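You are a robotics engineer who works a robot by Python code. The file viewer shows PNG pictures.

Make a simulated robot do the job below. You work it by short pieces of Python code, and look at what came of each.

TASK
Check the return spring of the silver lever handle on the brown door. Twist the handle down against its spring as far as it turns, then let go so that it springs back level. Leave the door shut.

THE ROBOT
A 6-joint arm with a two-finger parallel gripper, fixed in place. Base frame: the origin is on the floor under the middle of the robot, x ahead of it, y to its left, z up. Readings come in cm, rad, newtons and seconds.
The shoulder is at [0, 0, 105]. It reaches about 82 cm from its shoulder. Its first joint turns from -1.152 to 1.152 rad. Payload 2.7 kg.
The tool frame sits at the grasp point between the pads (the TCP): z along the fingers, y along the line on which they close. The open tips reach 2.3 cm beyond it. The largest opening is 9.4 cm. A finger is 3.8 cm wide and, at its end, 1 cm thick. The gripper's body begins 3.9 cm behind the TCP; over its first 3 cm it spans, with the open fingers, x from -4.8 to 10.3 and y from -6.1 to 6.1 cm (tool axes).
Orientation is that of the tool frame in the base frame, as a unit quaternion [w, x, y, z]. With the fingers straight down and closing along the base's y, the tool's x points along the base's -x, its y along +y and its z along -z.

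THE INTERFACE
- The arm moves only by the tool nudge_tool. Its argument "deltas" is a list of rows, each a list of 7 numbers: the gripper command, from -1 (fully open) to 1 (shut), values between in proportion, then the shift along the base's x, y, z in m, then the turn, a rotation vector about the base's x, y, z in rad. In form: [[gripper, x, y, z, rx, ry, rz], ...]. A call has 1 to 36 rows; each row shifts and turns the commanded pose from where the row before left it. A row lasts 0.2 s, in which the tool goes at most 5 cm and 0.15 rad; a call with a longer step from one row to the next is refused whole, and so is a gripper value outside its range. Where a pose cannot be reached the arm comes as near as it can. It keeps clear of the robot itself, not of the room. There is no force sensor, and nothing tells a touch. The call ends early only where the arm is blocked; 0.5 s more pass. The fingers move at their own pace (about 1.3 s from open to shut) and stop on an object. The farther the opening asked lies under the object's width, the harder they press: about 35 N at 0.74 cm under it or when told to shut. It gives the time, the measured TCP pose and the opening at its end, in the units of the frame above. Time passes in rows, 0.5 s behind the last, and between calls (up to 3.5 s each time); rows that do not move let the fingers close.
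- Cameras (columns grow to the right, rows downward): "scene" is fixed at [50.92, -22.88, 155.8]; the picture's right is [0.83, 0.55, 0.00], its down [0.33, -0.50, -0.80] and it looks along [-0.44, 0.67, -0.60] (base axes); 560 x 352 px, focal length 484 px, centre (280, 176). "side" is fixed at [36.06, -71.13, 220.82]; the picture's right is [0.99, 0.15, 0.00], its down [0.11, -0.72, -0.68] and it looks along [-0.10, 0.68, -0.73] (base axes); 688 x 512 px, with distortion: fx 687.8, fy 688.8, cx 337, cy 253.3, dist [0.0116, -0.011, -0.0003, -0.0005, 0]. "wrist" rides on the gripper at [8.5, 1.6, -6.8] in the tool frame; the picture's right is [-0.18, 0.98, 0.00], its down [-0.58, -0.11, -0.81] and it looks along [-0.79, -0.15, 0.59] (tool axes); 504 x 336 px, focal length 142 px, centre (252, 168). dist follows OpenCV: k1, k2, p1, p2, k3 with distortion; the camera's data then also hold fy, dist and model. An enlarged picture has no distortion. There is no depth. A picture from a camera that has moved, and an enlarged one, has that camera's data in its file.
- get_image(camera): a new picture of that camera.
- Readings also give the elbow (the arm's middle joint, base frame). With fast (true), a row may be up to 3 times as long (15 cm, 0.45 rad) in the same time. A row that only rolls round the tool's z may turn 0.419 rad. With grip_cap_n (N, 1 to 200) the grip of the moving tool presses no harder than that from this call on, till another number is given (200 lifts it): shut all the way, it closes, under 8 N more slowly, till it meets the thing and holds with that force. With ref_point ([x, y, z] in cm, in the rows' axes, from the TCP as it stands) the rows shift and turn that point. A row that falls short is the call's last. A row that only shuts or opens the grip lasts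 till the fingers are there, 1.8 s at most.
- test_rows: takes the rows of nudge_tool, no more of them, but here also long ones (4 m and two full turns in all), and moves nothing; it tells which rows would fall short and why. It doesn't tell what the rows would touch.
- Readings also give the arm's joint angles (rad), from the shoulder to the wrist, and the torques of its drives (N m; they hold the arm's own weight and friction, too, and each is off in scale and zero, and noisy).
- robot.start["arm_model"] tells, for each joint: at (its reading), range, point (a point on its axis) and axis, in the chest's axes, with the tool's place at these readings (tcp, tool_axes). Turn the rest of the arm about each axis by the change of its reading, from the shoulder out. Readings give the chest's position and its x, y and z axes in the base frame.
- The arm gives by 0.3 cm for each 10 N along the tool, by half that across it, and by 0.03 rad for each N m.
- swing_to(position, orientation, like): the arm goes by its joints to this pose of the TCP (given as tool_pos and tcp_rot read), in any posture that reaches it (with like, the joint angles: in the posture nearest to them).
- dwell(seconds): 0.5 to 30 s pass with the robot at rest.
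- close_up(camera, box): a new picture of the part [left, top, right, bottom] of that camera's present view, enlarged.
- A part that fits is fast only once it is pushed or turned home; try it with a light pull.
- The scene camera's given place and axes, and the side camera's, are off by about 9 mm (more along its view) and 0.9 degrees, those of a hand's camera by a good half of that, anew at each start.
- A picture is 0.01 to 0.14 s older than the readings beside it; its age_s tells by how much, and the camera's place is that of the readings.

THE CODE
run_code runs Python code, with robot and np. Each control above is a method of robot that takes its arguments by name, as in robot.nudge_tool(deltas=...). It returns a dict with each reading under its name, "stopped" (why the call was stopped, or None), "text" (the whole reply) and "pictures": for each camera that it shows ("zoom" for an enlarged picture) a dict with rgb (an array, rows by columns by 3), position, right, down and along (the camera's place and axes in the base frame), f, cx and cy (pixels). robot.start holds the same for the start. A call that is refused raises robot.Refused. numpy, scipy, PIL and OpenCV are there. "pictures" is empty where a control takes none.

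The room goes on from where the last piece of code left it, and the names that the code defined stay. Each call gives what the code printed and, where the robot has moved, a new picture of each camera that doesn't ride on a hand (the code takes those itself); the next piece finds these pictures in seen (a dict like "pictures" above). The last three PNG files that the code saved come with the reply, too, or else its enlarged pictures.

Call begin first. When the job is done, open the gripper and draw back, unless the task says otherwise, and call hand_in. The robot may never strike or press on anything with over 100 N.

Request:
begin()

```text
The code runs in /workdir/runs/start0.
clock: 0.0
tool_pos: [25.38, 31.98, 120.08]
tcp_rot: [0.0, 0.0, 1.0, 0.0]
grip_width: 9.43
joint angles: [-1.018, 0.18, 0.0, 1.44, 0.002, 1.522, 1.018]
joint torques: [-0.85, -10.22, -0.61, -6.59, -0.69, -0.16, -0.01]
elbow: [4.48, 7.32, 135.94]
chest position: [-0.02, 0.01, 104.93]
chest axes: [[1.0, -0.0004, 0.0], [0.0004, 1.0, 0.0], [0.0, 0.0, 1.0]]
at 0 s; pictures: scene, side
```

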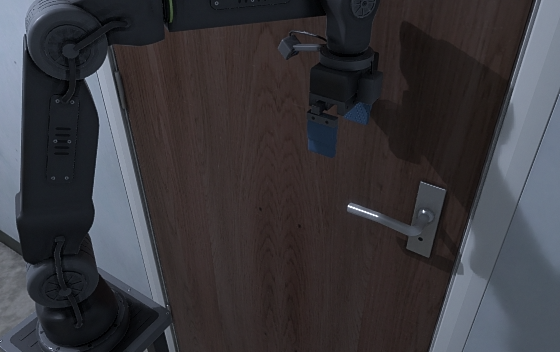

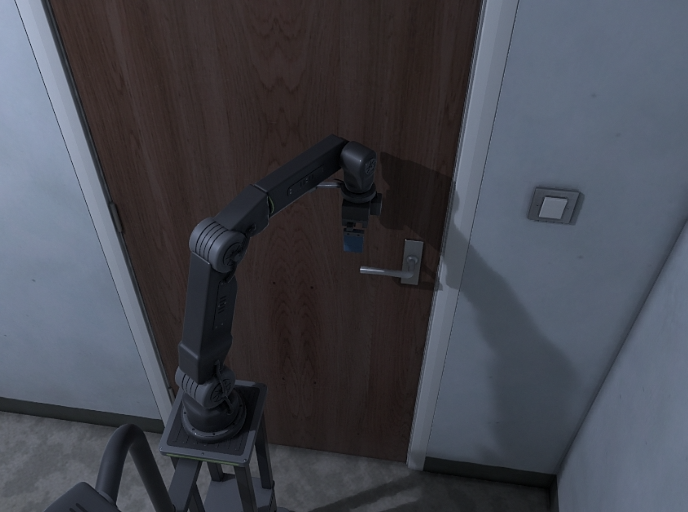

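```python
import json
from PIL import Image
s=robot.start
print(s.keys())
print(s['arm_model'])
for k,v in s['pictures'].items():
    print(k,{a:b for a,b in v.items() if a!='rgb'})
z1=robot.close_up(camera='scene',box=[330,165,470,275])
z2=robot.close_up(camera='side',box=[340,220,450,305])
w=robot.get_image(camera='wrist')
for n,z in (('z1',z1),('z2',z2),('w',w)):
    for k,v in z['pictures'].items():
        print(n,k,v['rgb'].shape,{a:b for a,b in v.items() if a!='rgb'})
        Image.fromarray(v['rgb']).save(n+'.png')
```

```text
dict_keys(['stopped', 'text', 'clock', 'tool_pos', 'tcp_rot', 'grip_width', 'joint angles', 'joint torques', 'elbow', 'chest position', 'chest axes', 'pictures', 'arm_model'])
{'at': [-1.01823, 0.17994, 0.0, 1.44007, 0.00105, 1.52123, 1.0184], 'range': [[-1.11701, 1.11701], [-1.46608, 2.05949], [0.0, 0.0], [0.03491, 2.56563], [-2.86234, 2.86234], [-2.00713, 2.00713], [-3.00197, 3.00197]], 'point': [[0.0, 0.0, -11.7], [0.0, 0.0, 0.0], [0.9, 1.46, 9.44], [4.46, 7.24, 30.98], [9.9, 16.06, 33.29], [25.45, 32.01, 32.22], [25.44, 32.02, 25.72]], 'axis': [[0.0, 0.0, -1.0], [-0.8512, 0.5249, 0.0], [0.0, 0.0, 0.0], [-0.8512, 0.5249, 0.0], [0.5242, 0.8502, -0.0492], [-0.8512, 0.5249, 0.0011], [-0.0008, 0.0008, -1.0]], 'slides': [False, False, False, False, False, False, False], 'tcp': [25.44, 32.02, 15.02], 'tool_axes': [[-1.0, 0.0001, 0.0008], [0.0001, 1.0, 0.0008], [-0.0008, 0.0008, -1.0]]}
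scene {'position': array([ 50.92, -22.88, 155.8 ]), 'right': array([0.8319, 0.5549, 0.    ]), 'down': array([ 0.3325, -0.4985, -0.8006]), 'along': array([-0.4442,  0.6661, -0.5992]), 'f': 483.6, 'cx': 280.0, 'cy': 176.0, 'age_s': 0.055}
wrist {'position': array([ 17.13,  33.55, 126.82]), 'right': array([ 1.852e-01,  9.827e-01, -3.000e-04]), 'down': array([ 0.5827, -0.1096,  0.8053]), 'along': array([ 0.7913, -0.1494, -0.5928]), 'f': 141.6, 'cx': 252.0, 'cy': 168.0, 'age_s': 0.049}
side {'position': array([ 36.06, -71.13, 220.82]), 'right': array([0.9893, 0.1456, 0.    ]), 'down': array([ 0.1063, -0.7226, -0.683 ]), 'along': array([-0.0994,  0.6758, -0.7304]), 'f': 687.8, 'cx': 337.0, 'cy': 253.3, 'fy': 688.8, 'dist': array([ 0.0116, -0.011 , -0.0003, -0.0005,  0.    ]), 'model': 'radial', 'age_s': 0.107}
z1 zoom (352, 560, 3) {'position': array([ 50.92, -22.88, 155.8 ]), 'right': array([0.8319, 0.5549, 0.    ]), 'down': array([ 0.3325, -0.4985, -0.8006]), 'along': array([-0.4442,  0.6661, -0.5992]), 'f': 1547.4, 'cx': -104.0, 'cy': 35.2, 'age_s': 0.055}
z2 zoom (510, 688, 3) {'position': array([ 36.06, -71.13, 220.82]), 'right': array([0.9893, 0.1456, 0.    ]), 'down': array([ 0.1063, -0.7226, -0.683 ]), 'along': array([-0.0994,  0.6758, -0.7304]), 'f': 4126.7, 'cx': -4.2, 'cy': 199.5, 'age_s': 0.107}
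w wrist (336, 504, 3) {'position': array([ 17.13,  33.55, 126.82]), 'right': array([ 1.852e-01,  9.827e-01, -3.000e-04]), 'down': array([ 0.5827, -0.1096,  0.8053]), 'along': array([ 0.7913, -0.1494, -0.5928]), 'f': 141.6, 'cx': 252.0, 'cy': 168.0, 'age_s': 0.049}
at 0 s; pictures: z1.png, z2.png, w.png
```

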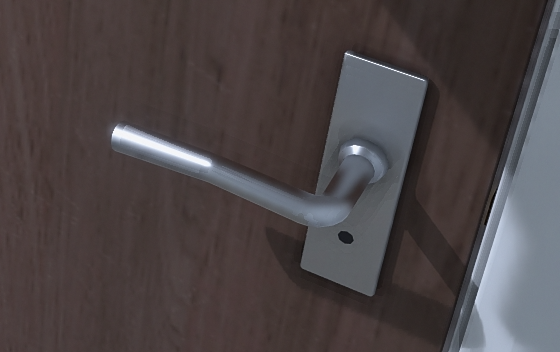

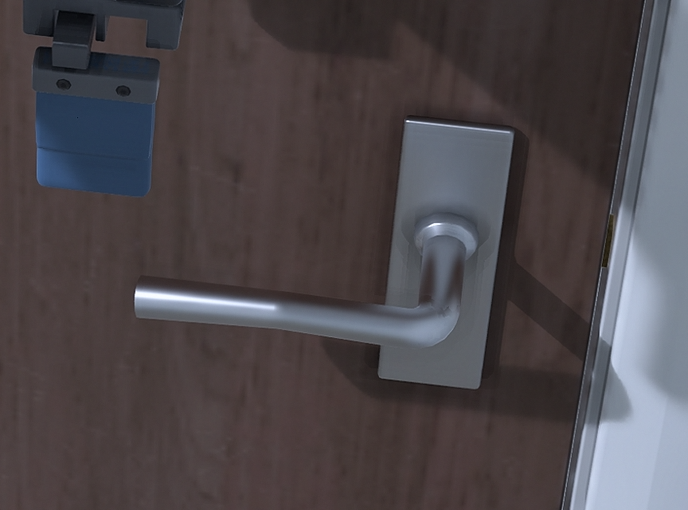

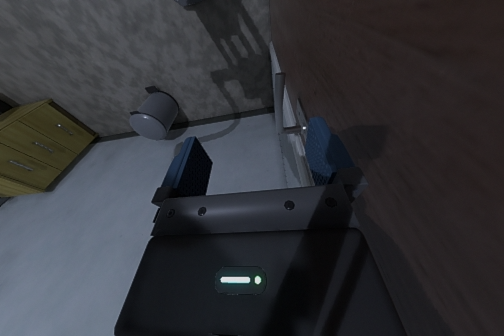

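```python
def ray(c,u,v):
    d=c['along']+c['right']*(u-c['cx'])/c['f']+c['down']*(v-c['cy'])/c.get('fy',c['f'])
    return np.array(c['position'],float),d/np.linalg.norm(d)
def tri(*rs):
    A=np.zeros((3,3));b=np.zeros(3)
    for o,d in rs:
        M=np.eye(3)-np.outer(d,d);A+=M;b+=M@o
    p=np.linalg.solve(A,b)
    return p,[float(np.linalg.norm(np.cross(p-o,d))) for o,d in rs]
def proj(c,p):
    q=np.array(p)-c['position'];z=q@c['along']
    return np.array([c['cx']+c['f']*(q@c['right'])/z,c['cy']+c.get('fy',c['f'])*(q@c['down'])/z])
np.set_printoptions(precision=2,suppress=True)
c1=z1['pictures']['zoom'];c2=z2['pictures']['zoom'];cw=w['pictures']['wrist']
P={'tip':((116,138),(137,298)),'rose':((362,162),(447,238)),'TL':((347,52),(405,117)),'TR':((428,81),(514,128)),'BL':((300,267),(378,377)),'BR':((373,296),(480,389)),'elbow':((328,212),(435,328))}
for k,(a,b) in P.items():
    p,e=tri(ray(c1,*a),ray(c2,*b));print(k,p,np.round(e,2),proj(cw,p))
z3=robot.close_up(camera='wrist',box=[240,50,360,160]);Image.fromarray(z3['pictures']['zoom']['rgb']).save('z3.png')
print({a:b for a,b in z3['pictures']['zoom'].items() if a!='rgb'})
z4=robot.close_up(camera='scene',box=[260,20,420,170]);Image.fromarray(z4['pictures']['zoom']['rgb']).save('z4.png')
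print({a:b for a,b in z4['pictures']['zoom'].items() if a!='rgb'})
z5=robot.close_up(camera='side',box=[300,160,420,260]);Image.fromarray(z5['pictures']['zoom']['rgb']).save('z5.png')
print({a:b for a,b in z5['pictures']['zoom'].items() if a!='rgb'})
```

```text
tip [ 26.26  34.18 102.95] [0.45 0.45] [267.39  75.04]
rose [ 37.9   37.39 104.7 ] [0.51 0.51] [289.28 138.02]
TL [ 35.84  38.12 110.24] [0.49 0.49] [299.08 150.58]
TR [ 39.9   37.73 110.57] [0.44 0.44] [295.64 166.57]
BL [35.79 38.46 95.14] [0.6 0.6] [287.79 102.51]
BR [39.92 37.77 95.91] [0.64 0.64] [285.22 120.15]
elbow [ 37.8   32.94 104.64] [0.61 0.61] [267.47 140.52]
{'position': array([ 17.13,  33.55, 126.82]), 'right': array([ 0.19,  0.98, -0.  ]), 'down': array([ 0.58, -0.11,  0.81]), 'along': array([ 0.79, -0.15, -0.59]), 'f': 432.6, 'cx': 105.4, 'cy': 360.4, 'age_s': 0.049}
{'position': array([ 50.92, -22.88, 155.8 ]), 'right': array([0.83, 0.55, 0.  ]), 'down': array([ 0.33, -0.5 , -0.8 ]), 'along': array([-0.44,  0.67, -0.6 ]), 'f': 1134.7, 'cx': 139.2, 'cy': 366.1, 'age_s': 0.055}
{'position': array([ 36.06, -71.13, 220.82]), 'right': array([0.99, 0.15, 0.  ]), 'down': array([ 0.11, -0.72, -0.68]), 'along': array([-0.1 ,  0.68, -0.73]), 'f': 3511.3, 'cx': 226.5, 'cy': 475.4, 'age_s': 0.107}
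at 0 s; pictures: z3.png, z4.png, z5.png
```

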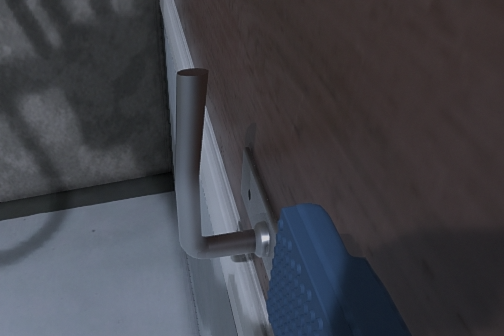

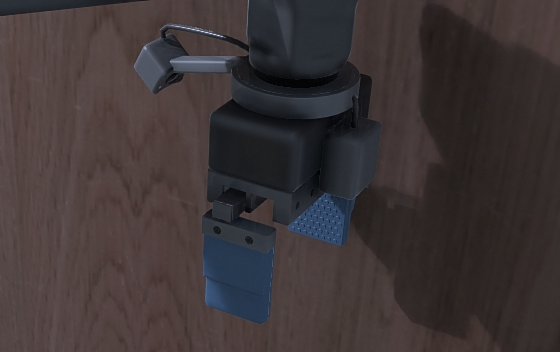

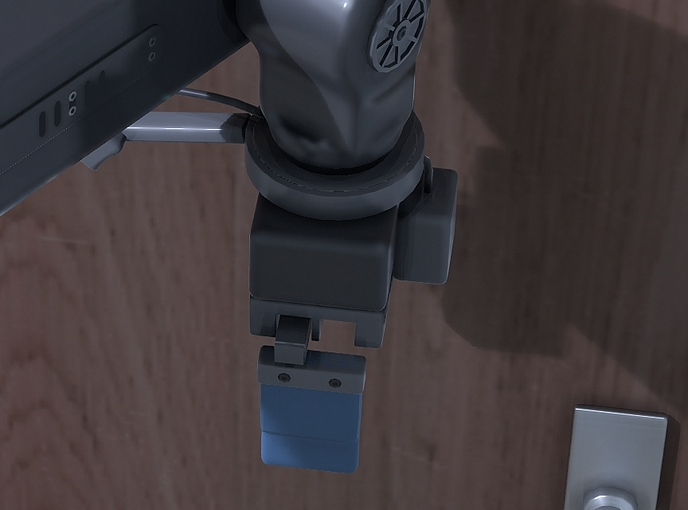

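```python
c3=z3['pictures']['zoom'];c4=z4['pictures']['zoom'];c5=z5['pictures']['zoom']
W={'tip':(192,72),'rose':(264,240),'elbow':(191,246)}
for k in W:
    a,b=P[k]
    print(k,tri(ray(c1,*a),ray(c2,*b),ray(c3,*W[k])))
    print(k,tri(ray(c1,*a),ray(c3,*W[k])))
    print(k,tri(ray(c2,*b),ray(c3,*W[k])))
T=np.array(s['tool_pos'])
for dx in (-1.9,1.9):
    p=T+[dx,-5.7,-2.3]
    print(proj(c4,p),proj(c5,p))
from scipy.spatial.transform import Rotation as Rot
def Rq(q): return Rot.from_quat([q[1],q[2],q[3],q[0]])
def qR(R):
    q=R.as_quat();return [q[3],q[0],q[1],q[2]]
def st(r):
    print(r['stopped'],'t',r['clock'],'pos',r['tool_pos'],'rot',r['tcp_rot'],'w',r['grip_width'],'\n q',r['joint angles'],'\n tau',r['joint torques'])
r=robot.nudge_tool(deltas=[[-1,0,-0.025,0,0,0,0]]*4);st(r)
print(r['text'])
w=robot.get_image(camera='wrist');Image.fromarray(w['pictures']['wrist']['rgb']).save('w.png')
z6=robot.close_up(camera='wrist',box=[270,50,390,160]);Image.fromarray(z6['pictures']['zoom']['rgb']).save('z6.png')
```

```text
tip (array([ 26.21,  35.67, 101.82]), [0.4093136077361498, 0.8227974854075418, 0.7999271209042191])
tip (array([ 26.28,  35.87, 102.37]), [0.4440121068452464, 0.44401210684524106])
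tip (array([ 26.5 ,  35.92, 101.  ]), [0.7236841665318368, 0.7236841665318359])
rose (array([ 37.7 ,  40.34, 102.21]), [0.4301116863136745, 0.8856698453236965, 0.514016606711195])
rose (array([ 37.65,  40.61, 102.65]), [0.10242351681566358, 0.10242351681567348])
rose (array([ 37.96,  40.45, 101.64]), [0.6549860953481025, 0.6549860953481018])
elbow (array([ 37.57,  35.58, 102.15]), [0.6017798215047093, 0.8384040990404509, 0.27219818502856086])
elbow (array([ 37.48,  35.84, 102.61]), [0.10022652477767205, 0.10022652477768612])
elbow (array([ 37.81,  35.56, 101.5 ]), [0.48226211810344466, 0.48226211810342134])
[213.79 312.62] [269.36 442.11]
[270.03 332.97] [362.46 452.02]
None t 1.3 pos [25.38, 22.07, 119.99] rot [0.0, 0.001, 1.0, 0.002] w 9.43 
 q [-0.857, -0.051, 0.0, 1.705, 0.002, 1.484, 0.857] 
 tau [-0.84, -7.51, -0.56, -6.76, -0.79, -0.07, 0.01]
clock: 1.3
tool_pos: [25.38, 22.07, 119.99]
tcp_rot: [0.0, 0.001, 1.0, 0.002]
grip_width: 9.43
joint angles: [-0.857, -0.051, 0.0, 1.705, 0.002, 1.484, 0.857]
joint torques: [-0.84, -7.51, -0.56, -6.76, -0.79, -0.07, 0.01]
elbow: [1.02, 0.5, 137.06]
joints allow a turn about the tool's z of: [2.094, -3.84]
chest position: [-0.02, 0.01, 104.93]
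chest axes: [[1.0, 0.0, 0.0], [0.0, 1.0, 0.0], [0.0, 0.0, 1.0]]
at 1 s; pictures: scene, side, w.png, z6.png
```

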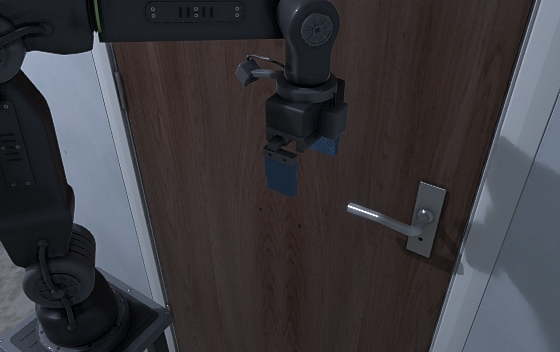

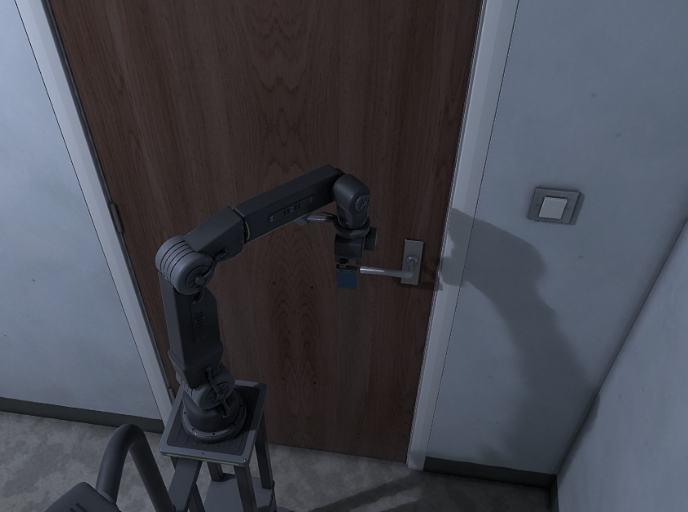

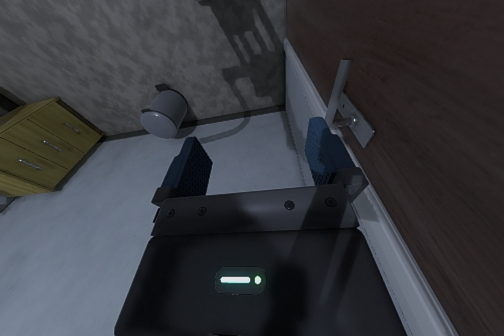

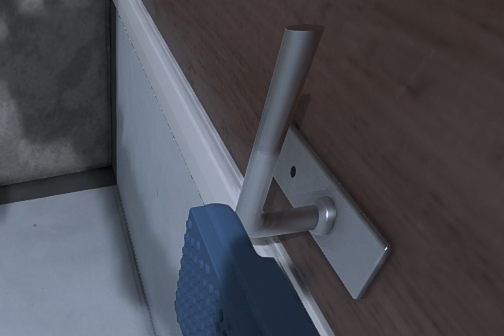

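```python
c6=z6['pictures']['zoom']
W6={'tip':(305,28),'rose':(324,216),'elbow':(250,226)}
for k in W:
    print(k,tri(ray(c3,*W[k]),ray(c6,*W6[k])), tri(ray(c3,*W[k]),ray(c6,*W6[k]),ray(c1,*P[k][0])))
# test path
rows=[[-1,0.04,0.0,-0.08,np.pi/2,0,0],[-1,0,0.04,-0.097,0,0,0],[-1,-0.015,0.097,0,0,0,0]]
t=robot.test_rows(deltas=rows);print(t['text'])
for a in (45,60,80):
    th=np.radians(a);rr=0.097
    t=robot.test_rows(deltas=rows+[[-1,rr*(1-np.cos(th)),0,-rr*np.sin(th),0,-th,0],[-1,-0.05*np.cos(th),0,-0.05*np.sin(th),0,0,0],[-1,0,-0.08,0,0,0,0]]);print(a,t['text'])
```

```text
tip (array([ 27.14,  36.29, 101.09]), [0.006067404083358393, 0.006067404083363493]) (array([ 26.4 ,  35.73, 102.46]), [0.45329658397846984, 0.23889472541978618, 0.48108784426286605])
rose (array([ 38.64,  41.01, 101.56]), [0.024818635570355907, 0.02481863557035752]) (array([ 37.69,  40.48, 102.64]), [0.204536477345492, 0.20627906029487766, 0.07565962167512953])
elbow (array([ 37.68,  35.8 , 102.4 ]), [0.10176033883786896, 0.10176033883788502]) (array([ 37.52,  35.77, 102.65]), [0.13638626161283593, 0.10621215367804948, 0.10271809289483222])
every row is in reach
45 every row is in reach
60 every row is in reach
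80 every row is in reach
at 1 s; pictures: scene, side
```

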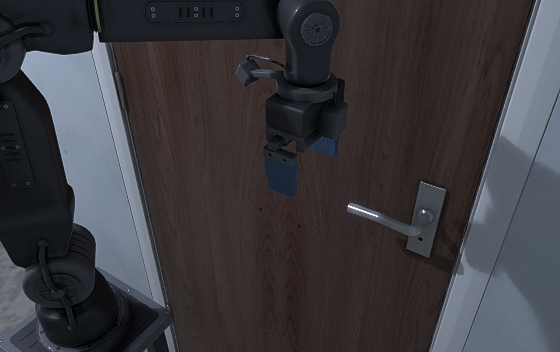

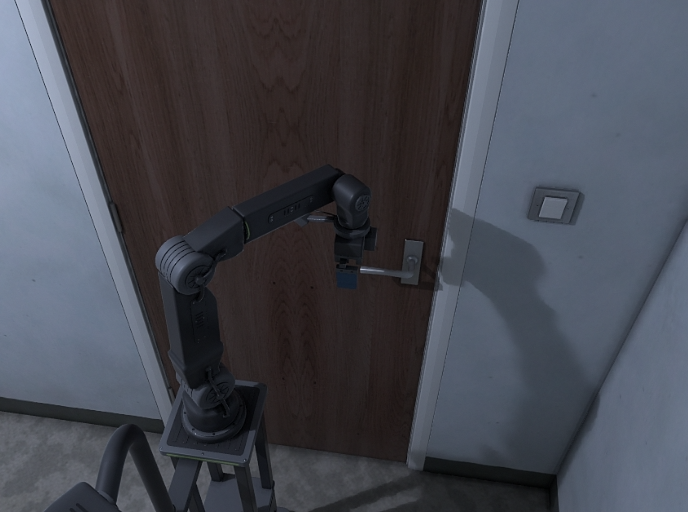

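```python
cmdp=np.array([25.38,21.98,120.08]);cmdR=Rq([0,0,1,0])
def plan(p,R,g,step=2.0,astep=0.1):
    dp=np.array(p,float)-cmdp;dr=(R*cmdR.inv()).as_rotvec()
    n=int(max(1,np.ceil(np.linalg.norm(dp)/step),np.ceil(np.linalg.norm(dr)/astep)))
    return [[g,*(dp/n/100),*(dr/n)] for _ in range(n)]
def go(p,R,g,step=2.0,astep=0.1,**kw):
    global cmdp,cmdR
    rows=[[float(x) for x in q] for q in plan(p,R,g,step,astep)]
    r=robot.nudge_tool(deltas=rows,**kw)
    cmdp=np.array(p,float);cmdR=R
    st(r);print(' err',np.array(r['tool_pos'])-cmdp,np.degrees((Rq(r['tcp_rot'])*cmdR.inv()).as_rotvec()))
    return r
R0=Rot.from_rotvec([np.pi/2,0,0])*Rq([0,0,1,0])
print(R0.as_matrix())
r=go([30,24,112],R0,-1)
def shot(name,cam,box=None):
    if box is None:
        c=robot.get_image(camera=cam)['pictures'][cam]
    else:
        c=robot.close_up(camera=cam,box=[int(b) for b in box])['pictures']['zoom']
    Image.fromarray(c['rgb']).save(name+'.png');return c
wa=shot('wa','wrist');ra=r
```

```text
[[-1.  0.  0.]
 [ 0.  0.  1.]
 [ 0.  1. -0.]]
None t 5.2 pos [30.06, 24.03, 111.84] rot [0.001, -0.001, 0.706, 0.708] w 9.43 
 q [-0.201, 0.209, 0.0, 2.136, 1.716, 1.431, -0.791] 
 tau [-1.22, -9.43, -0.54, -5.26, 0.78, 0.5, 0.07]
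 err [ 0.06  0.03 -0.16] [ 0.16 -0.16  0.  ]
at 5 s; pictures: scene, side, wa.png
```

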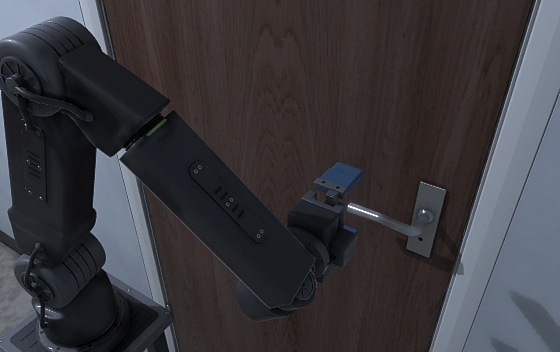

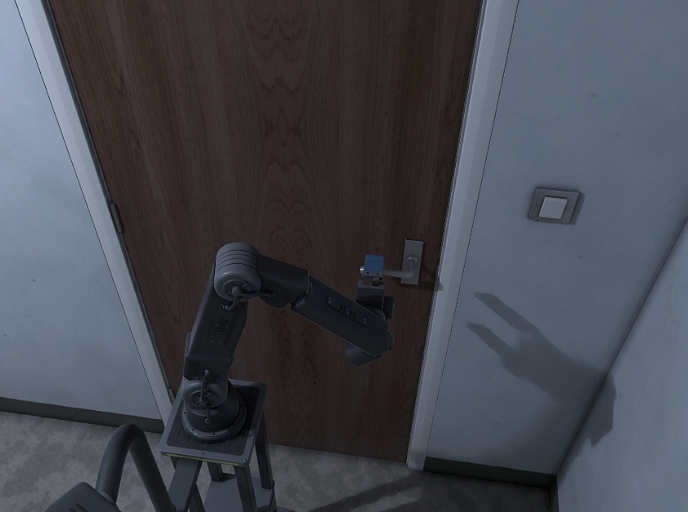

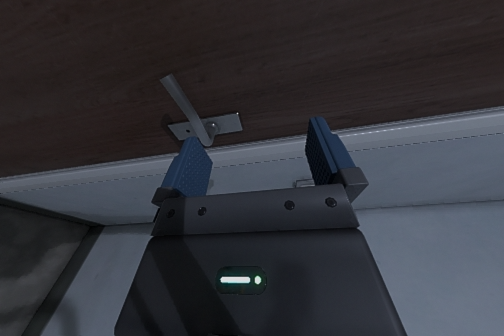

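```python
tip=np.array([26.4,35.8,102.4]);rose=np.array([37.7,40.6,102.4]);elb=np.array([37.6,35.8,102.4])
def hshot(name,half=62):
    c=robot.get_image(camera='wrist')['pictures']['wrist']
    pts=np.array([proj(c,p) for p in (tip,rose,elb,rose+[2,0.5,6],rose+[-2,0.5,6],rose+[2,0.5,-9],rose+[-2,0.5,-9])])
    lo=pts.min(0)-10;hi=pts.max(0)+10
    box=[max(0,lo[0]),max(0,lo[1]),min(504,hi[0]),min(336,hi[1])]
    z=shot(name,'wrist',box)
    im=np.clip(255*(z['rgb']/255.)**0.65,0,255).astype(np.uint8)
    Image.fromarray(im).resize((im.shape[1]*2,im.shape[0]*2),Image.BICUBIC).save(name+'.png')
    return z
V={}
V['a']=(hshot('va'),r)
r=go([30,26,102.4],R0,-1);V['b']=(hshot('vb'),r)
r=go([38,26,102.4],R0,-1);V['c']=(hshot('vc'),r)
```

```text
None t 6.5 pos [30.18, 26.05, 102.43] rot [0.001, -0.001, 0.705, 0.709] w 9.43 
 q [-0.253, 0.513, 0.0, 2.142, 1.798, 1.457, -1.101] 
 tau [-0.37, -11.21, -0.62, -3.72, 0.4, 0.71, 0.08]
 err [0.18 0.05 0.03] [ 0.32 -0.16  0.  ]
None t 7.7 pos [38.05, 26.26, 102.32] rot [0.0, -0.002, 0.707, 0.708] w 9.43 
 q [-0.209, 0.637, 0.0, 1.854, 1.738, 1.447, -0.934] 
 tau [-0.51, -12.76, -0.61, -4.17, 0.71, 0.61, -0.01]
 err [ 0.05  0.26 -0.08] [ 0.08 -0.16  0.16]
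at 8 s; pictures: scene, side, va.png, vb.png, vc.png
```

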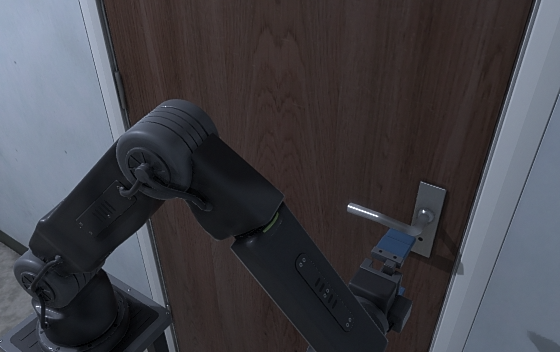

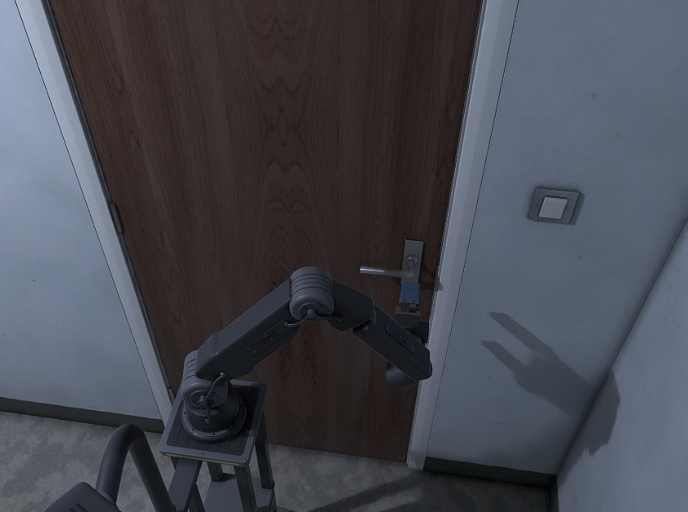

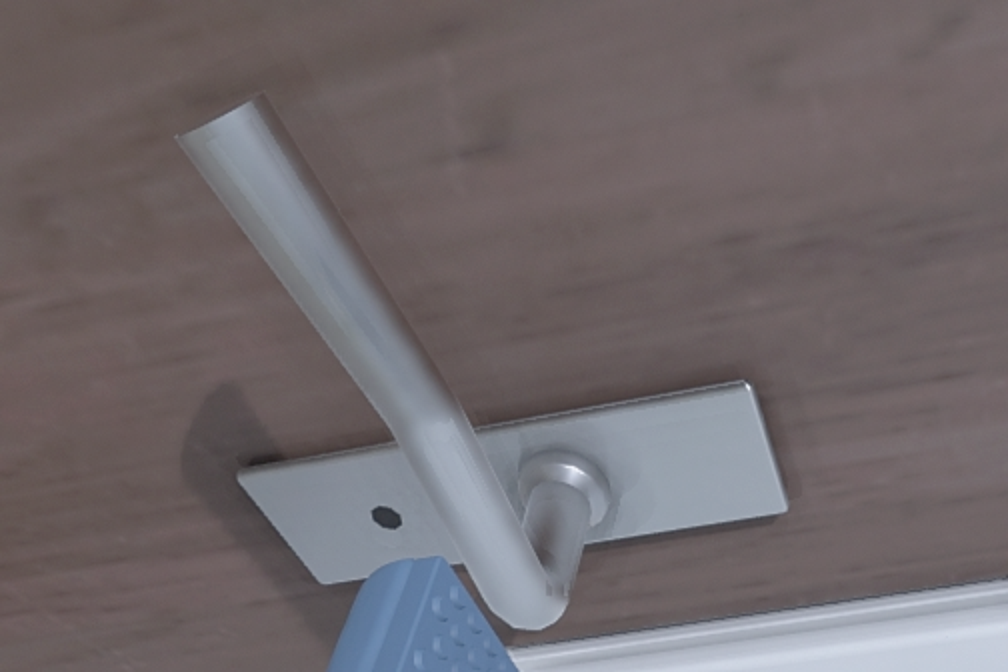

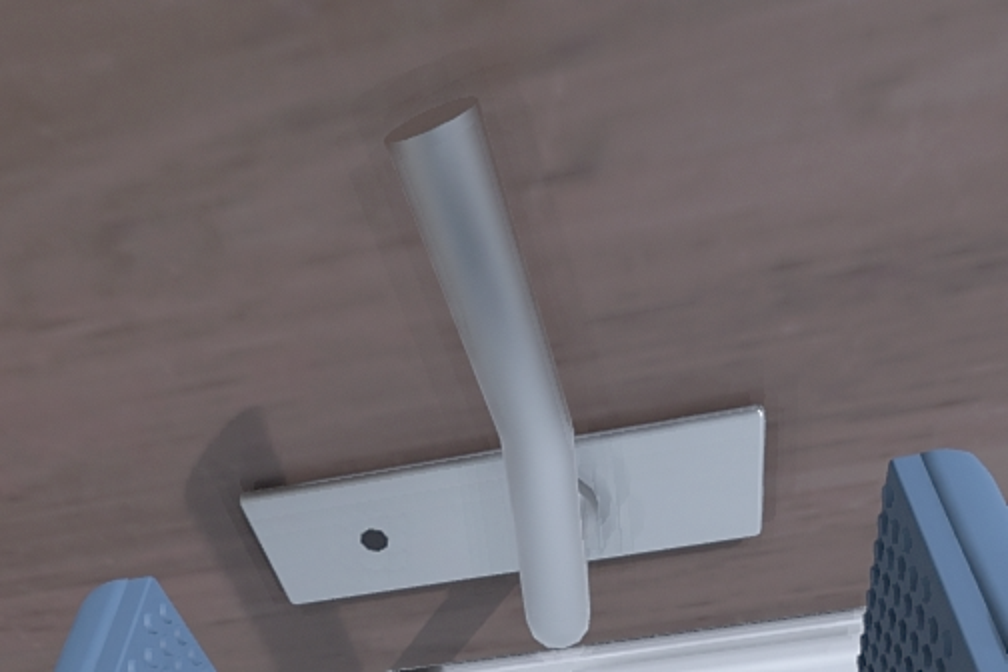

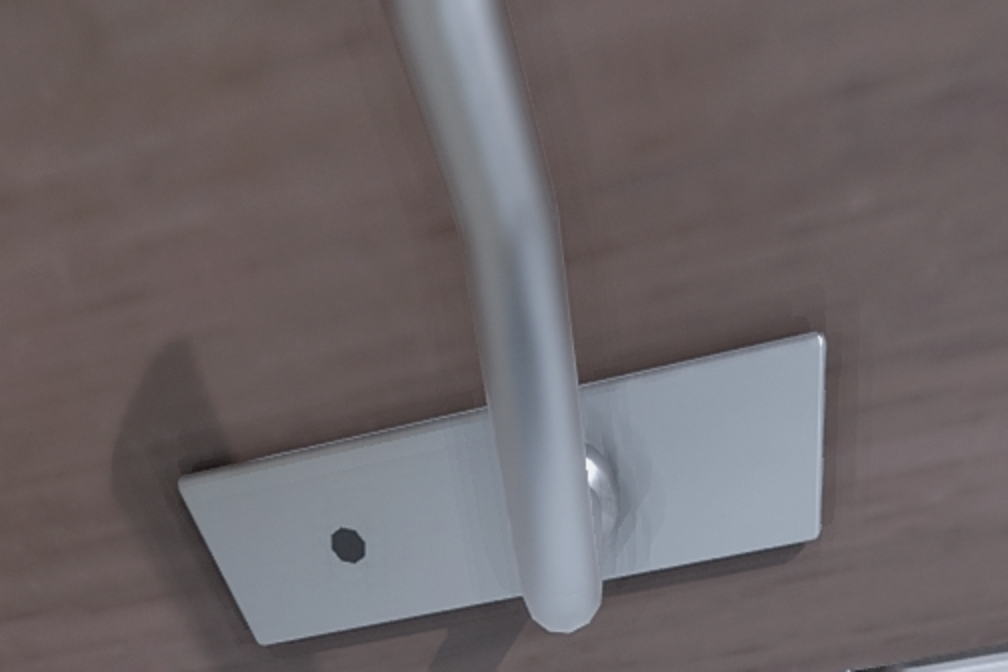

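```python
def Rr(a): return Rot.from_rotvec([0,-np.radians(a),0])*R0
r=go([33,27,96],Rr(45),-1);V['d']=(hshot('vd'),r)
r=go([27,28,93],Rr(0),-1);V['e']=(hshot('ve'),r)
r=go([31,28,104],Rr(-45),-1);V['f']=(hshot('vf'),r)
```

```text
None t 9.8 pos [33.18, 27.09, 96.06] rot [0.272, -0.27, 0.653, 0.653] w 9.43 
 q [-0.255, 0.756, 0.0, 1.993, 1.81, 1.473, -1.976] 
 tau [-0.82, -12.41, -0.56, -3.21, 0.36, 0.81, 0.08]
 err [0.18 0.09 0.06] [ 0.06 -0.08 -0.15]
None t 11.9 pos [26.99, 28.19, 93.08] rot [0.001, -0.001, 0.708, 0.706] w 9.43 
 q [-0.33, 0.815, 0.0, 2.149, 1.895, 1.511, -1.405] 
 tau [-0.7, -11.48, -0.65, -2.17, 0.05, 0.92, -0.03]
 err [-0.01  0.19  0.08] [-0.16 -0.16  0.  ]
None t 13.9 pos [31.0, 28.0, 103.96] rot [-0.272, 0.271, 0.656, 0.65] w 9.43 
 q [-0.3, 0.478, 0.0, 2.093, 1.819, 1.407, -0.23] 
 tau [-0.57, -10.63, -0.65, -4.28, 0.55, 0.75, 0.02]
 err [ 0.    0.   -0.04] [-0.42  0.15  0.26]
at 14 s; pictures: scene, side, vd.png, ve.png, vf.png
```

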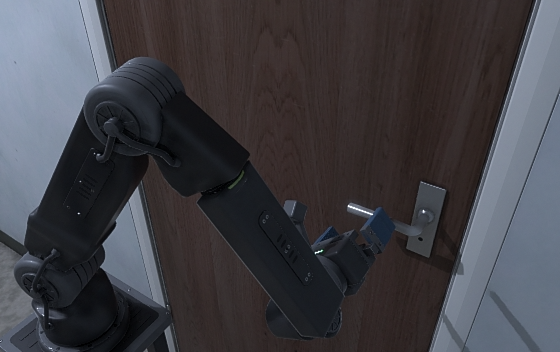

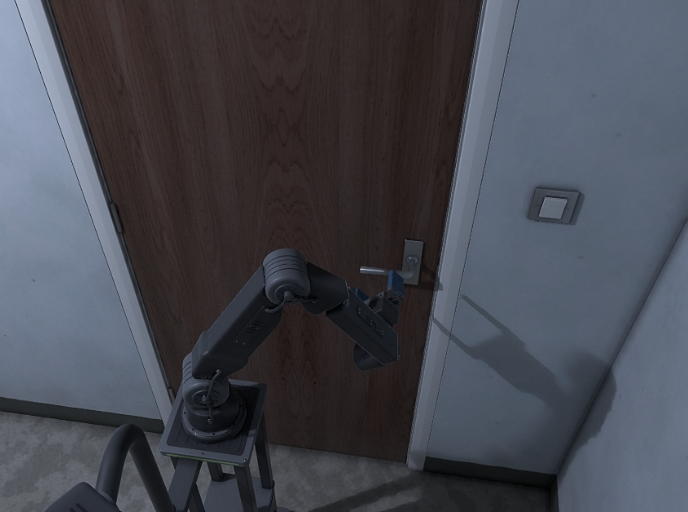

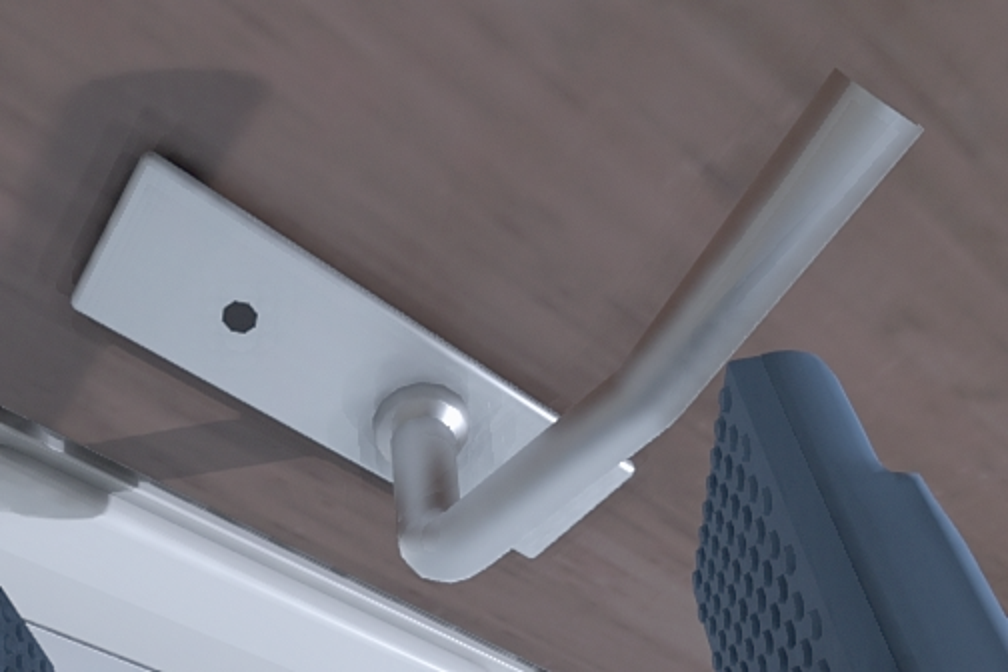

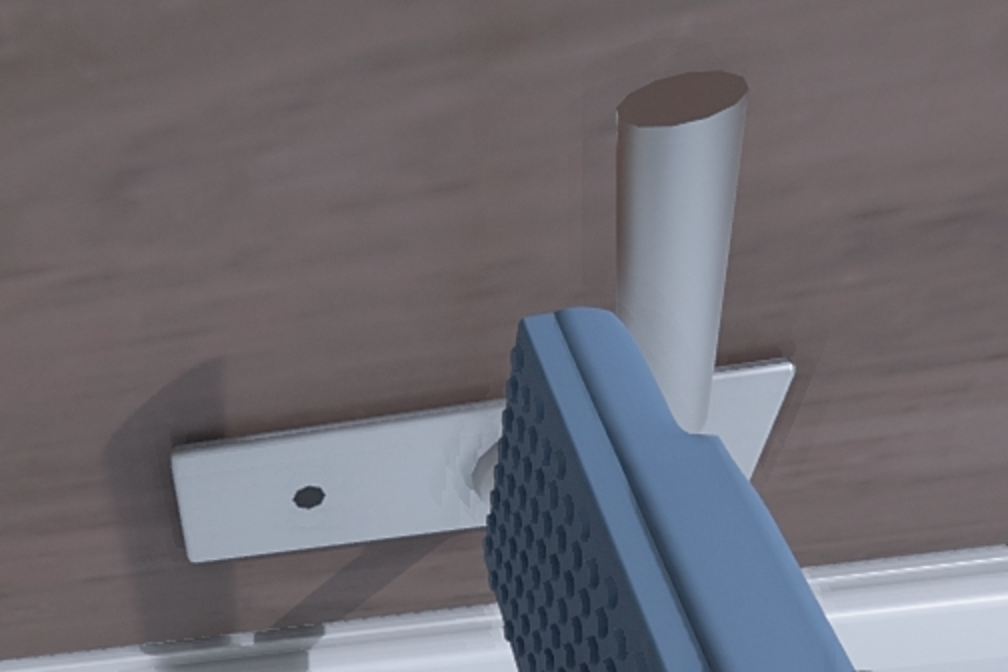

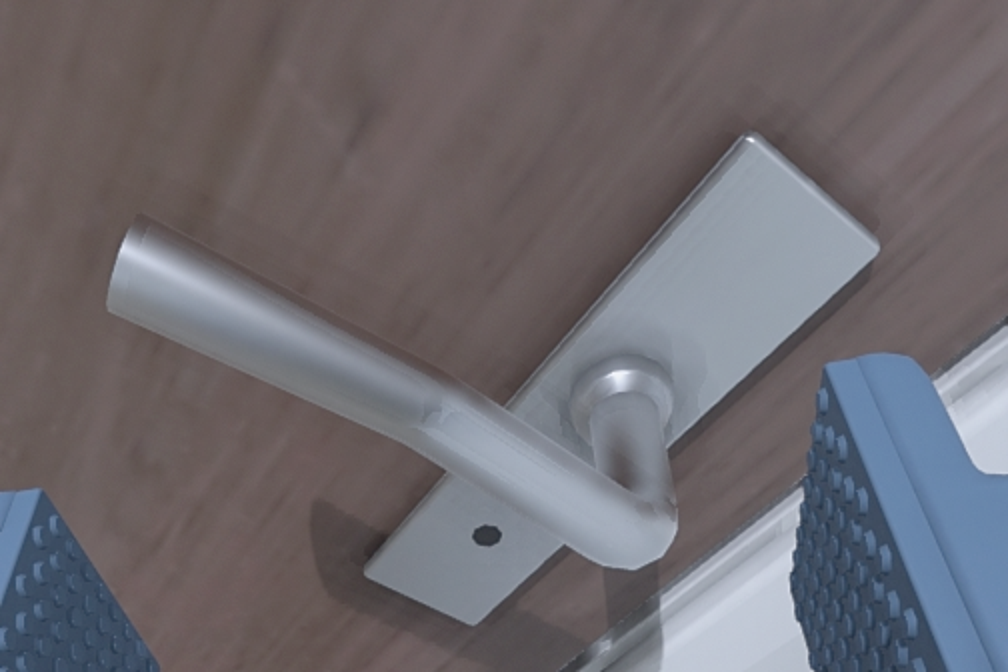

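```python
from scipy.optimize import least_squares
obs={
'a':dict(TL=(749,381),TR=(789,512),BL=(236,473),BR=(321,585),key=(386,517),tip=(219,113),rose=(565,492),kink=(433,425),elb=(527,597)),
'b':dict(TL=(764,407),TR=(761,535),BL=(239,496),BR=(291,604),key=(374,540),tip=(431,119),kink=(537,438),elb=(558,617)),
'c':dict(TL=(824,334),TR=(820,538),BL=(177,481),BR=(260,646),key=(348,545),kink=(509,220),elb=(563,594)),
'd':dict(TR=(529,559),BL=(146,151),BR=(70,304),key=(239,317),tip=(879,99),rose=(421,424),kink=(641,403),elb=(439,546),TL=(636,468)),
'e':dict(TL=(795,363),BL=(171,452),BR=(190,563),key=(309,497),tip=(682,99)),
'f':dict(TL=(749,132),TR=(882,247),BL=(361,573),BR=(473,627),key=(487,535),tip=(128,263),rose=(622,398),kink=(436,409),elb=(635,528)),
}
names=['TL','TR','BL','BR','key','tip','rose','kink','elb']
wt=dict(TL=1,TR=1,BL=1,BR=1,key=1.5,tip=0.7,rose=0.5,kink=0.2,elb=0.3)
def corr(c,r,h):
    Rt=Rq(r['tcp_rot']);c=dict(c)
    dR=Rt*Rot.from_rotvec(h[3:6])*Rt.inv()
    c['position']=c['position']+Rt.apply(h[:3])
    for k in ('right','down','along'): c[k]=dR.apply(c[k])
    return c
def res(x):
    h=x[:6];pts=x[6:].reshape(-1,3);e=[]
    for v,o in obs.items():
        c=corr(*V[v],h)
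        for k,uv in o.items():
            e+=list((proj(c,pts[names.index(k)])-(np.array(uv)+0.5)/2)*wt[k]/c['f']*400)
    e+=list(h[:3]/0.4)+list(h[3:]/0.008)
    return np.array(e)
x0=np.r_[np.zeros(6),np.array([tri(*[ray(V[v][0],o[k][0]/2,o[k][1]/2) for v,o in obs.items() if k in o])[0] for k in names]).ravel()]
print(x0[6:].reshape(-1,3),np.std(res(x0)))
sol=least_squares(res,x0);H=sol.x[:6]
print(H[:3],np.degrees(H[3:]),np.std(sol.fun))
PT=dict(zip(names,sol.x[6:].reshape(-1,3)))
for k in names: print(k,PT[k])
cov=np.linalg.inv(sol.jac.T@sol.jac);print(np.sqrt(np.diag(cov))[:9])
```

```text
[[ 36.1   40.99 107.8 ]
 [ 40.12  40.81 107.85]
 [ 36.21  41.05  93.29]
 [ 40.21  40.9   93.32]
 [ 38.2   40.84  96.67]
 [ 26.93  36.3  101.57]
 [ 38.02  40.65 102.08]
 [ 32.47  35.58 102.47]
 [ 37.82  36.07 102.07]] 2.4527079379406977
[ 0.48 -0.14 -0.12] [-0.04  0.57  0.02] 0.7746315352671335
TL [ 35.78  41.52 107.8 ]
TR [ 39.96  41.52 107.84]
BL [35.92 41.64 92.92]
BR [40.01 41.52 92.95]
key [37.94 41.42 96.39]
tip [ 26.45  36.66 101.43]
rose [ 37.93  41.43 101.87]
kink [ 32.06  36.01 102.29]
elb [ 37.68  36.64 101.87]
[0.08 0.07 0.4  0.   0.   0.   0.04 0.41 0.03]
at 14 s; pictures: none, as the robot has not moved
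```

```python
import cv2
def overlay(c,name,rad=0.85,pts=None):
    im=np.clip(255*(c['rgb']/255.)**0.65,0,255).astype(np.uint8);im=cv2.resize(im,None,fx=2,fy=2,interpolation=cv2.INTER_CUBIC)
    pts=pts or [PT['tip'],PT['kink'],PT['elb']]
    for a,b in zip(pts[:-1],pts[1:]):
        d=(b-a)/np.linalg.norm(b-a)
        n=np.cross(d,a-c['position']);n/=np.linalg.norm(n)
        for sgn in(-1,1):
            cv2.line(im,tuple(int(x) for x in proj(c,a+sgn*rad*n)*2),tuple(int(x) for x in proj(c,b+sgn*rad*n)*2),(255,255,0),1)
    return im
ims=[overlay(corr(*V[v],H),v) for v in 'abdf']
Image.fromarray(np.vstack([np.hstack(ims[:2]),np.hstack(ims[2:])])).resize((1512,1008)).save('ov.png')
c=corr(*V['f'],H);rf=V['f'][1];Rt=Rq(rf['tcp_rot'])
for p in ([1.9,4.715,2.3],[1.9,-4.715,2.3],[1.6,4.715,2.3],[1.6,-4.715,2.3]): print(p,proj(c,np.array(rf['tool_pos'])+Rt.apply(p))*2)
r=go([28.6,30,101.75],Rr(8),-1)
wg=shot('wg','wrist',[130,20,380,220])
```

```text
[1.9, 4.715, 2.3] [831.28 370.92]
[1.9, -4.715, 2.3] [ 32.25 495.03]
[1.6, 4.715, 2.3] [827.5  394.16]
[1.6, -4.715, 2.3] [ 44.33 513.2 ]
None t 16.4 pos [28.61, 30.01, 101.71] rot [0.048, -0.049, 0.705, 0.706] w 9.43 
 q [-0.37, 0.534, 0.0, 2.145, 1.904, 1.41, -1.274] 
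 tau [-0.72, -11.39, -0.58, -3.68, 0.47, 0.82, 0.08]
 err [ 0.01  0.01 -0.04] [0.08 0.13 0.09]
at 16 s; pictures: scene, side, ov.png, wg.png
```

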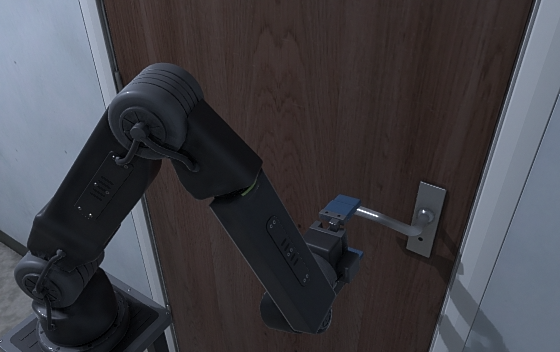

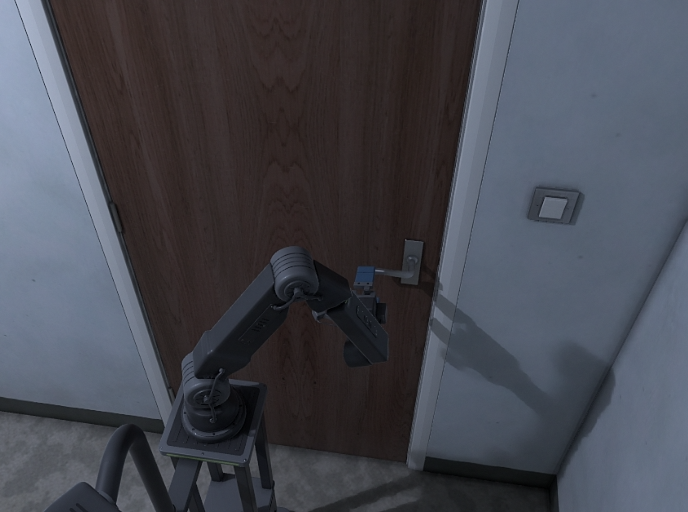

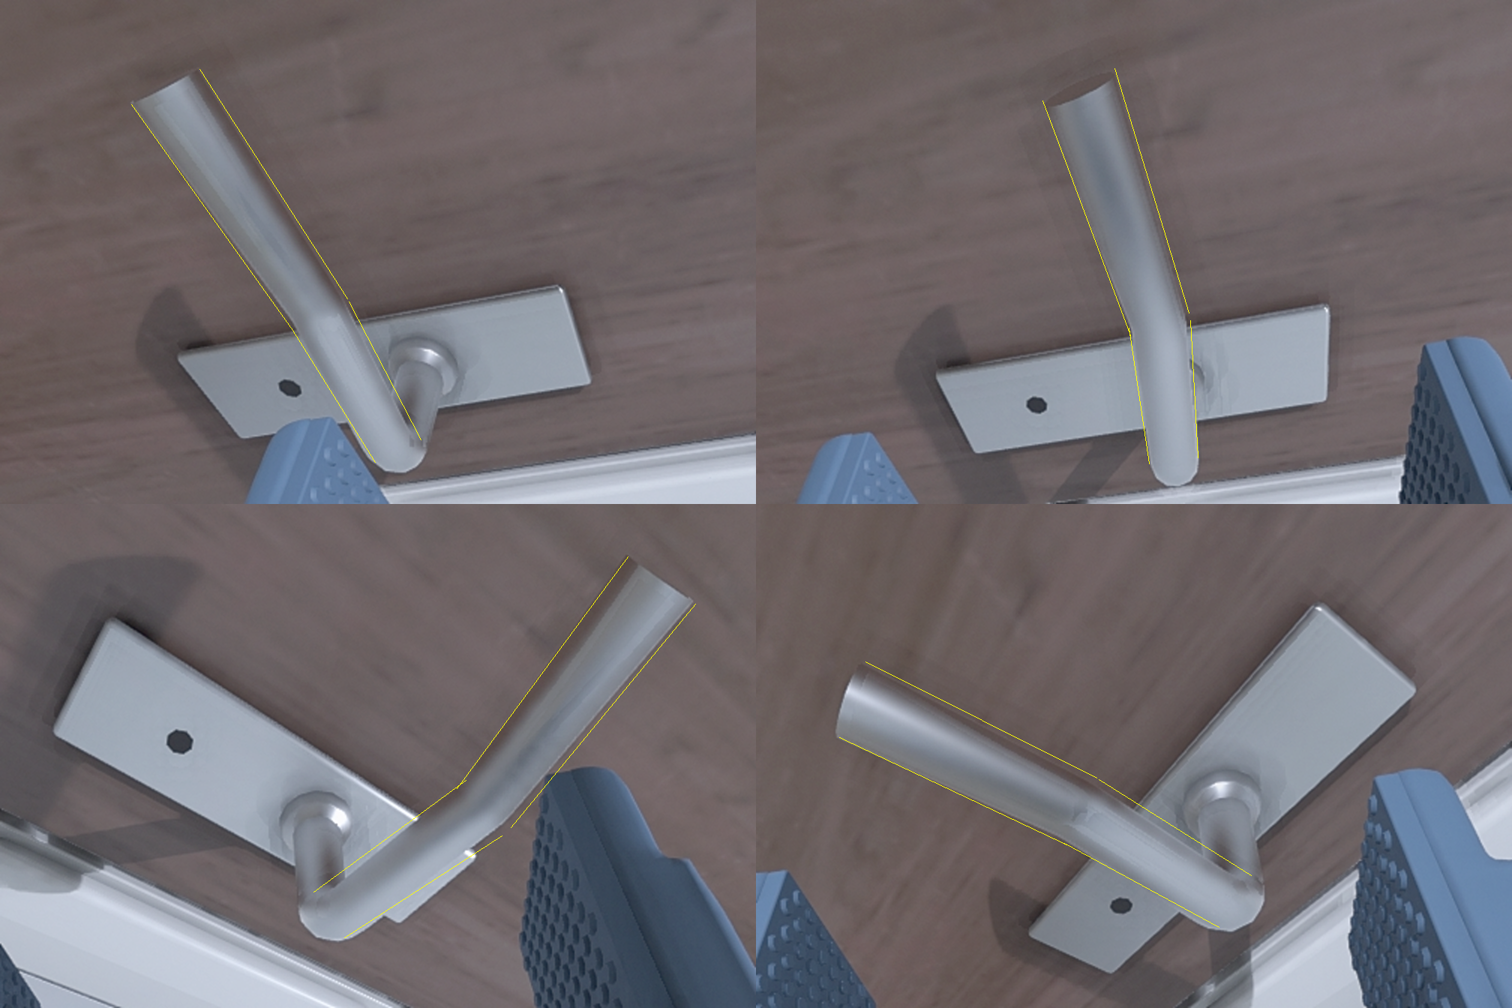

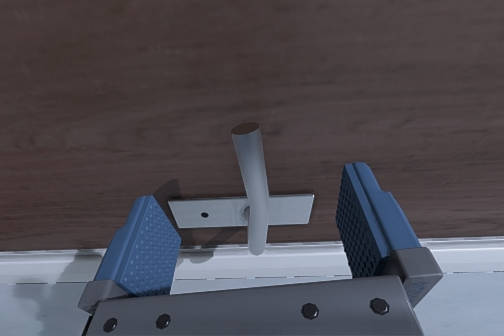

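```python
r=go([28.6,36.3,101.72],Rr(8),-1,step=1.0)
wg=shot('wg','wrist')
sc=shot('sc','scene',[320,150,480,290]);sd=shot('sd','side',[330,215,450,315])
```

```text
None t 18.1 pos [28.67, 36.26, 101.75] rot [0.048, -0.049, 0.705, 0.706] w 9.43 
 q [-0.524, 0.578, 0.0, 2.042, 2.033, 1.321, -1.246] 
 tau [-0.56, -11.58, -0.6, -4.03, 0.58, 0.73, 0.06]
 err [ 0.07 -0.04  0.03] [0.08 0.13 0.09]
at 18 s; pictures: scene, side, wg.png, sc.png, sd.png
```

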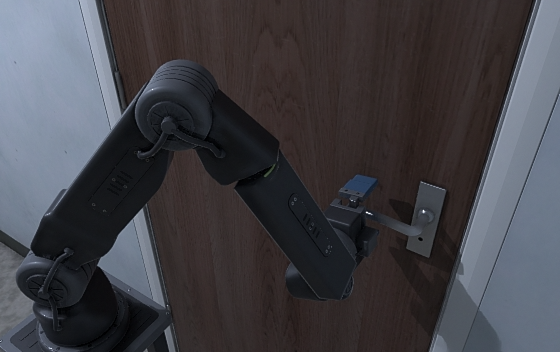

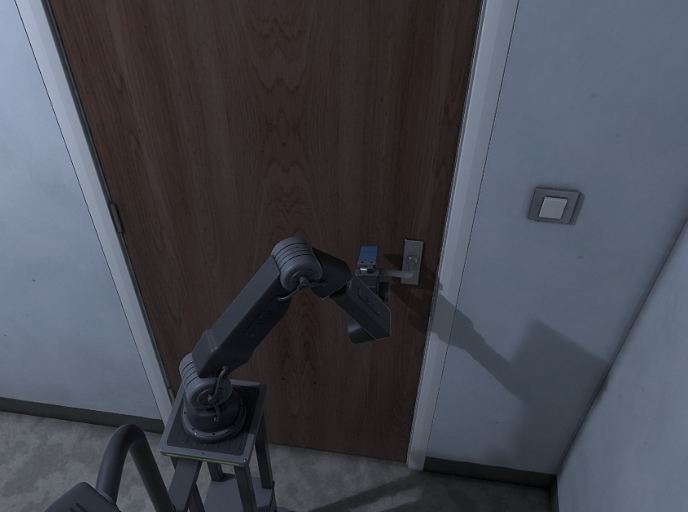

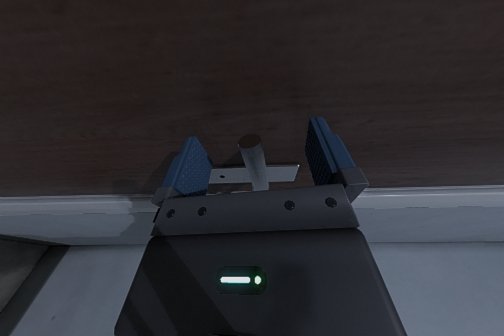

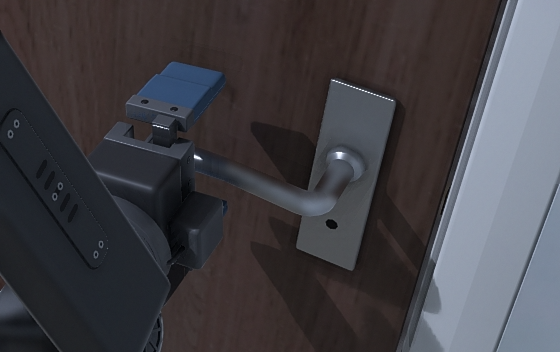

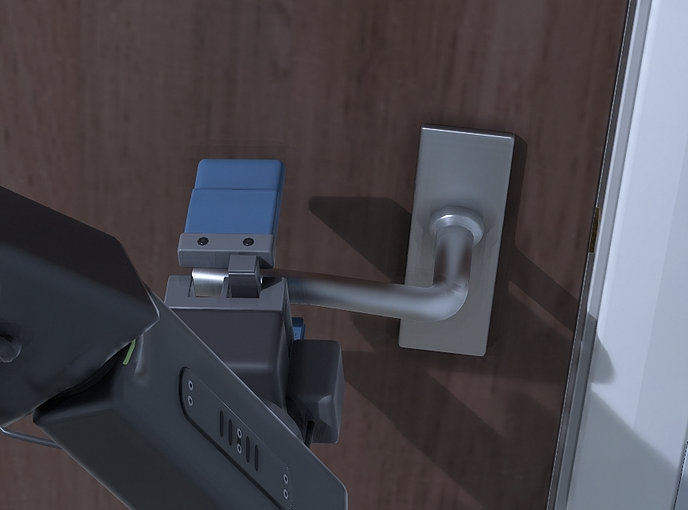

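```python
AM=s['arm_model']
def fk(q):
    R=Rot.identity();t=np.zeros(3);ax=[];pt=[]
    for i in range(7):
        a=np.array(AM['axis'][i]);p=np.array(AM['point'][i])
        aw=R.apply(a);pw=R.apply(p)+t;ax.append(aw);pt.append(pw)
        if np.linalg.norm(a)>0.5:
            dR=Rot.from_rotvec(aw/np.linalg.norm(aw)*(q[i]-AM['at'][i]))
            t=dR.apply(t-pw)+pw;R=dR*R
    tcp=R.apply(AM['tcp'])+t
    J=np.array([np.cross(ax[i],tcp-pt[i])/100 for i in range(7)])
    return tcp+[0,0,104.93],J,np.array(ax)
print(fk(r['joint angles'])[:2])
base=[robot.dwell(seconds=0.5)['joint torques'] for _ in range(3)];print(np.array(base))
r=robot.nudge_tool(deltas=[[1,0,0,0,0,0,0]]*3,grip_cap_n=25);st(r)
r=robot.dwell(seconds=0.5);st(r)
rg=r
wg=shot('wg','wrist',[170,90,340,210])
sc=shot('sc','scene',[320,150,480,290]);sd0=shot('sd','side',[330,215,450,315])
```

```text
(array([ 28.71,  36.32, 101.69]), array([[ 0.36, -0.29,  0.  ],
       [-0.03, -0.02, -0.43],
       [-0.  ,  0.  ,  0.  ],
       [-0.25, -0.14, -0.23],
       [ 0.14,  0.05,  0.09],
       [-0.08, -0.  ,  0.15],
       [-0.  , -0.  , -0.  ]]))
[[ -0.68 -11.84  -0.65  -4.14   0.54   0.83   0.01]
 [ -0.86 -11.63  -0.67  -4.25   0.53   0.8    0.01]
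 [ -0.8  -11.72  -0.63  -4.12   0.54   0.8    0.01]]
None t 23.2 pos [28.65, 36.29, 101.86] rot [0.052, -0.054, 0.704, 0.706] w 1.59 
 q [-0.525, 0.576, 0.0, 2.044, 2.035, 1.323, -1.26] 
 tau [-0.63, -9.69, -0.62, -3.3, 0.34, 0.06, 0.23]
None t 23.8 pos [28.65, 36.29, 101.85] rot [0.053, -0.054, 0.704, 0.706] w 1.59 
 q [-0.525, 0.576, 0.0, 2.044, 2.035, 1.323, -1.26] 
 tau [-0.62, -9.78, -0.68, -3.29, 0.37, 0.07, 0.25]
at 24 s; pictures: scene, side, wg.png, sc.png, sd.png
```

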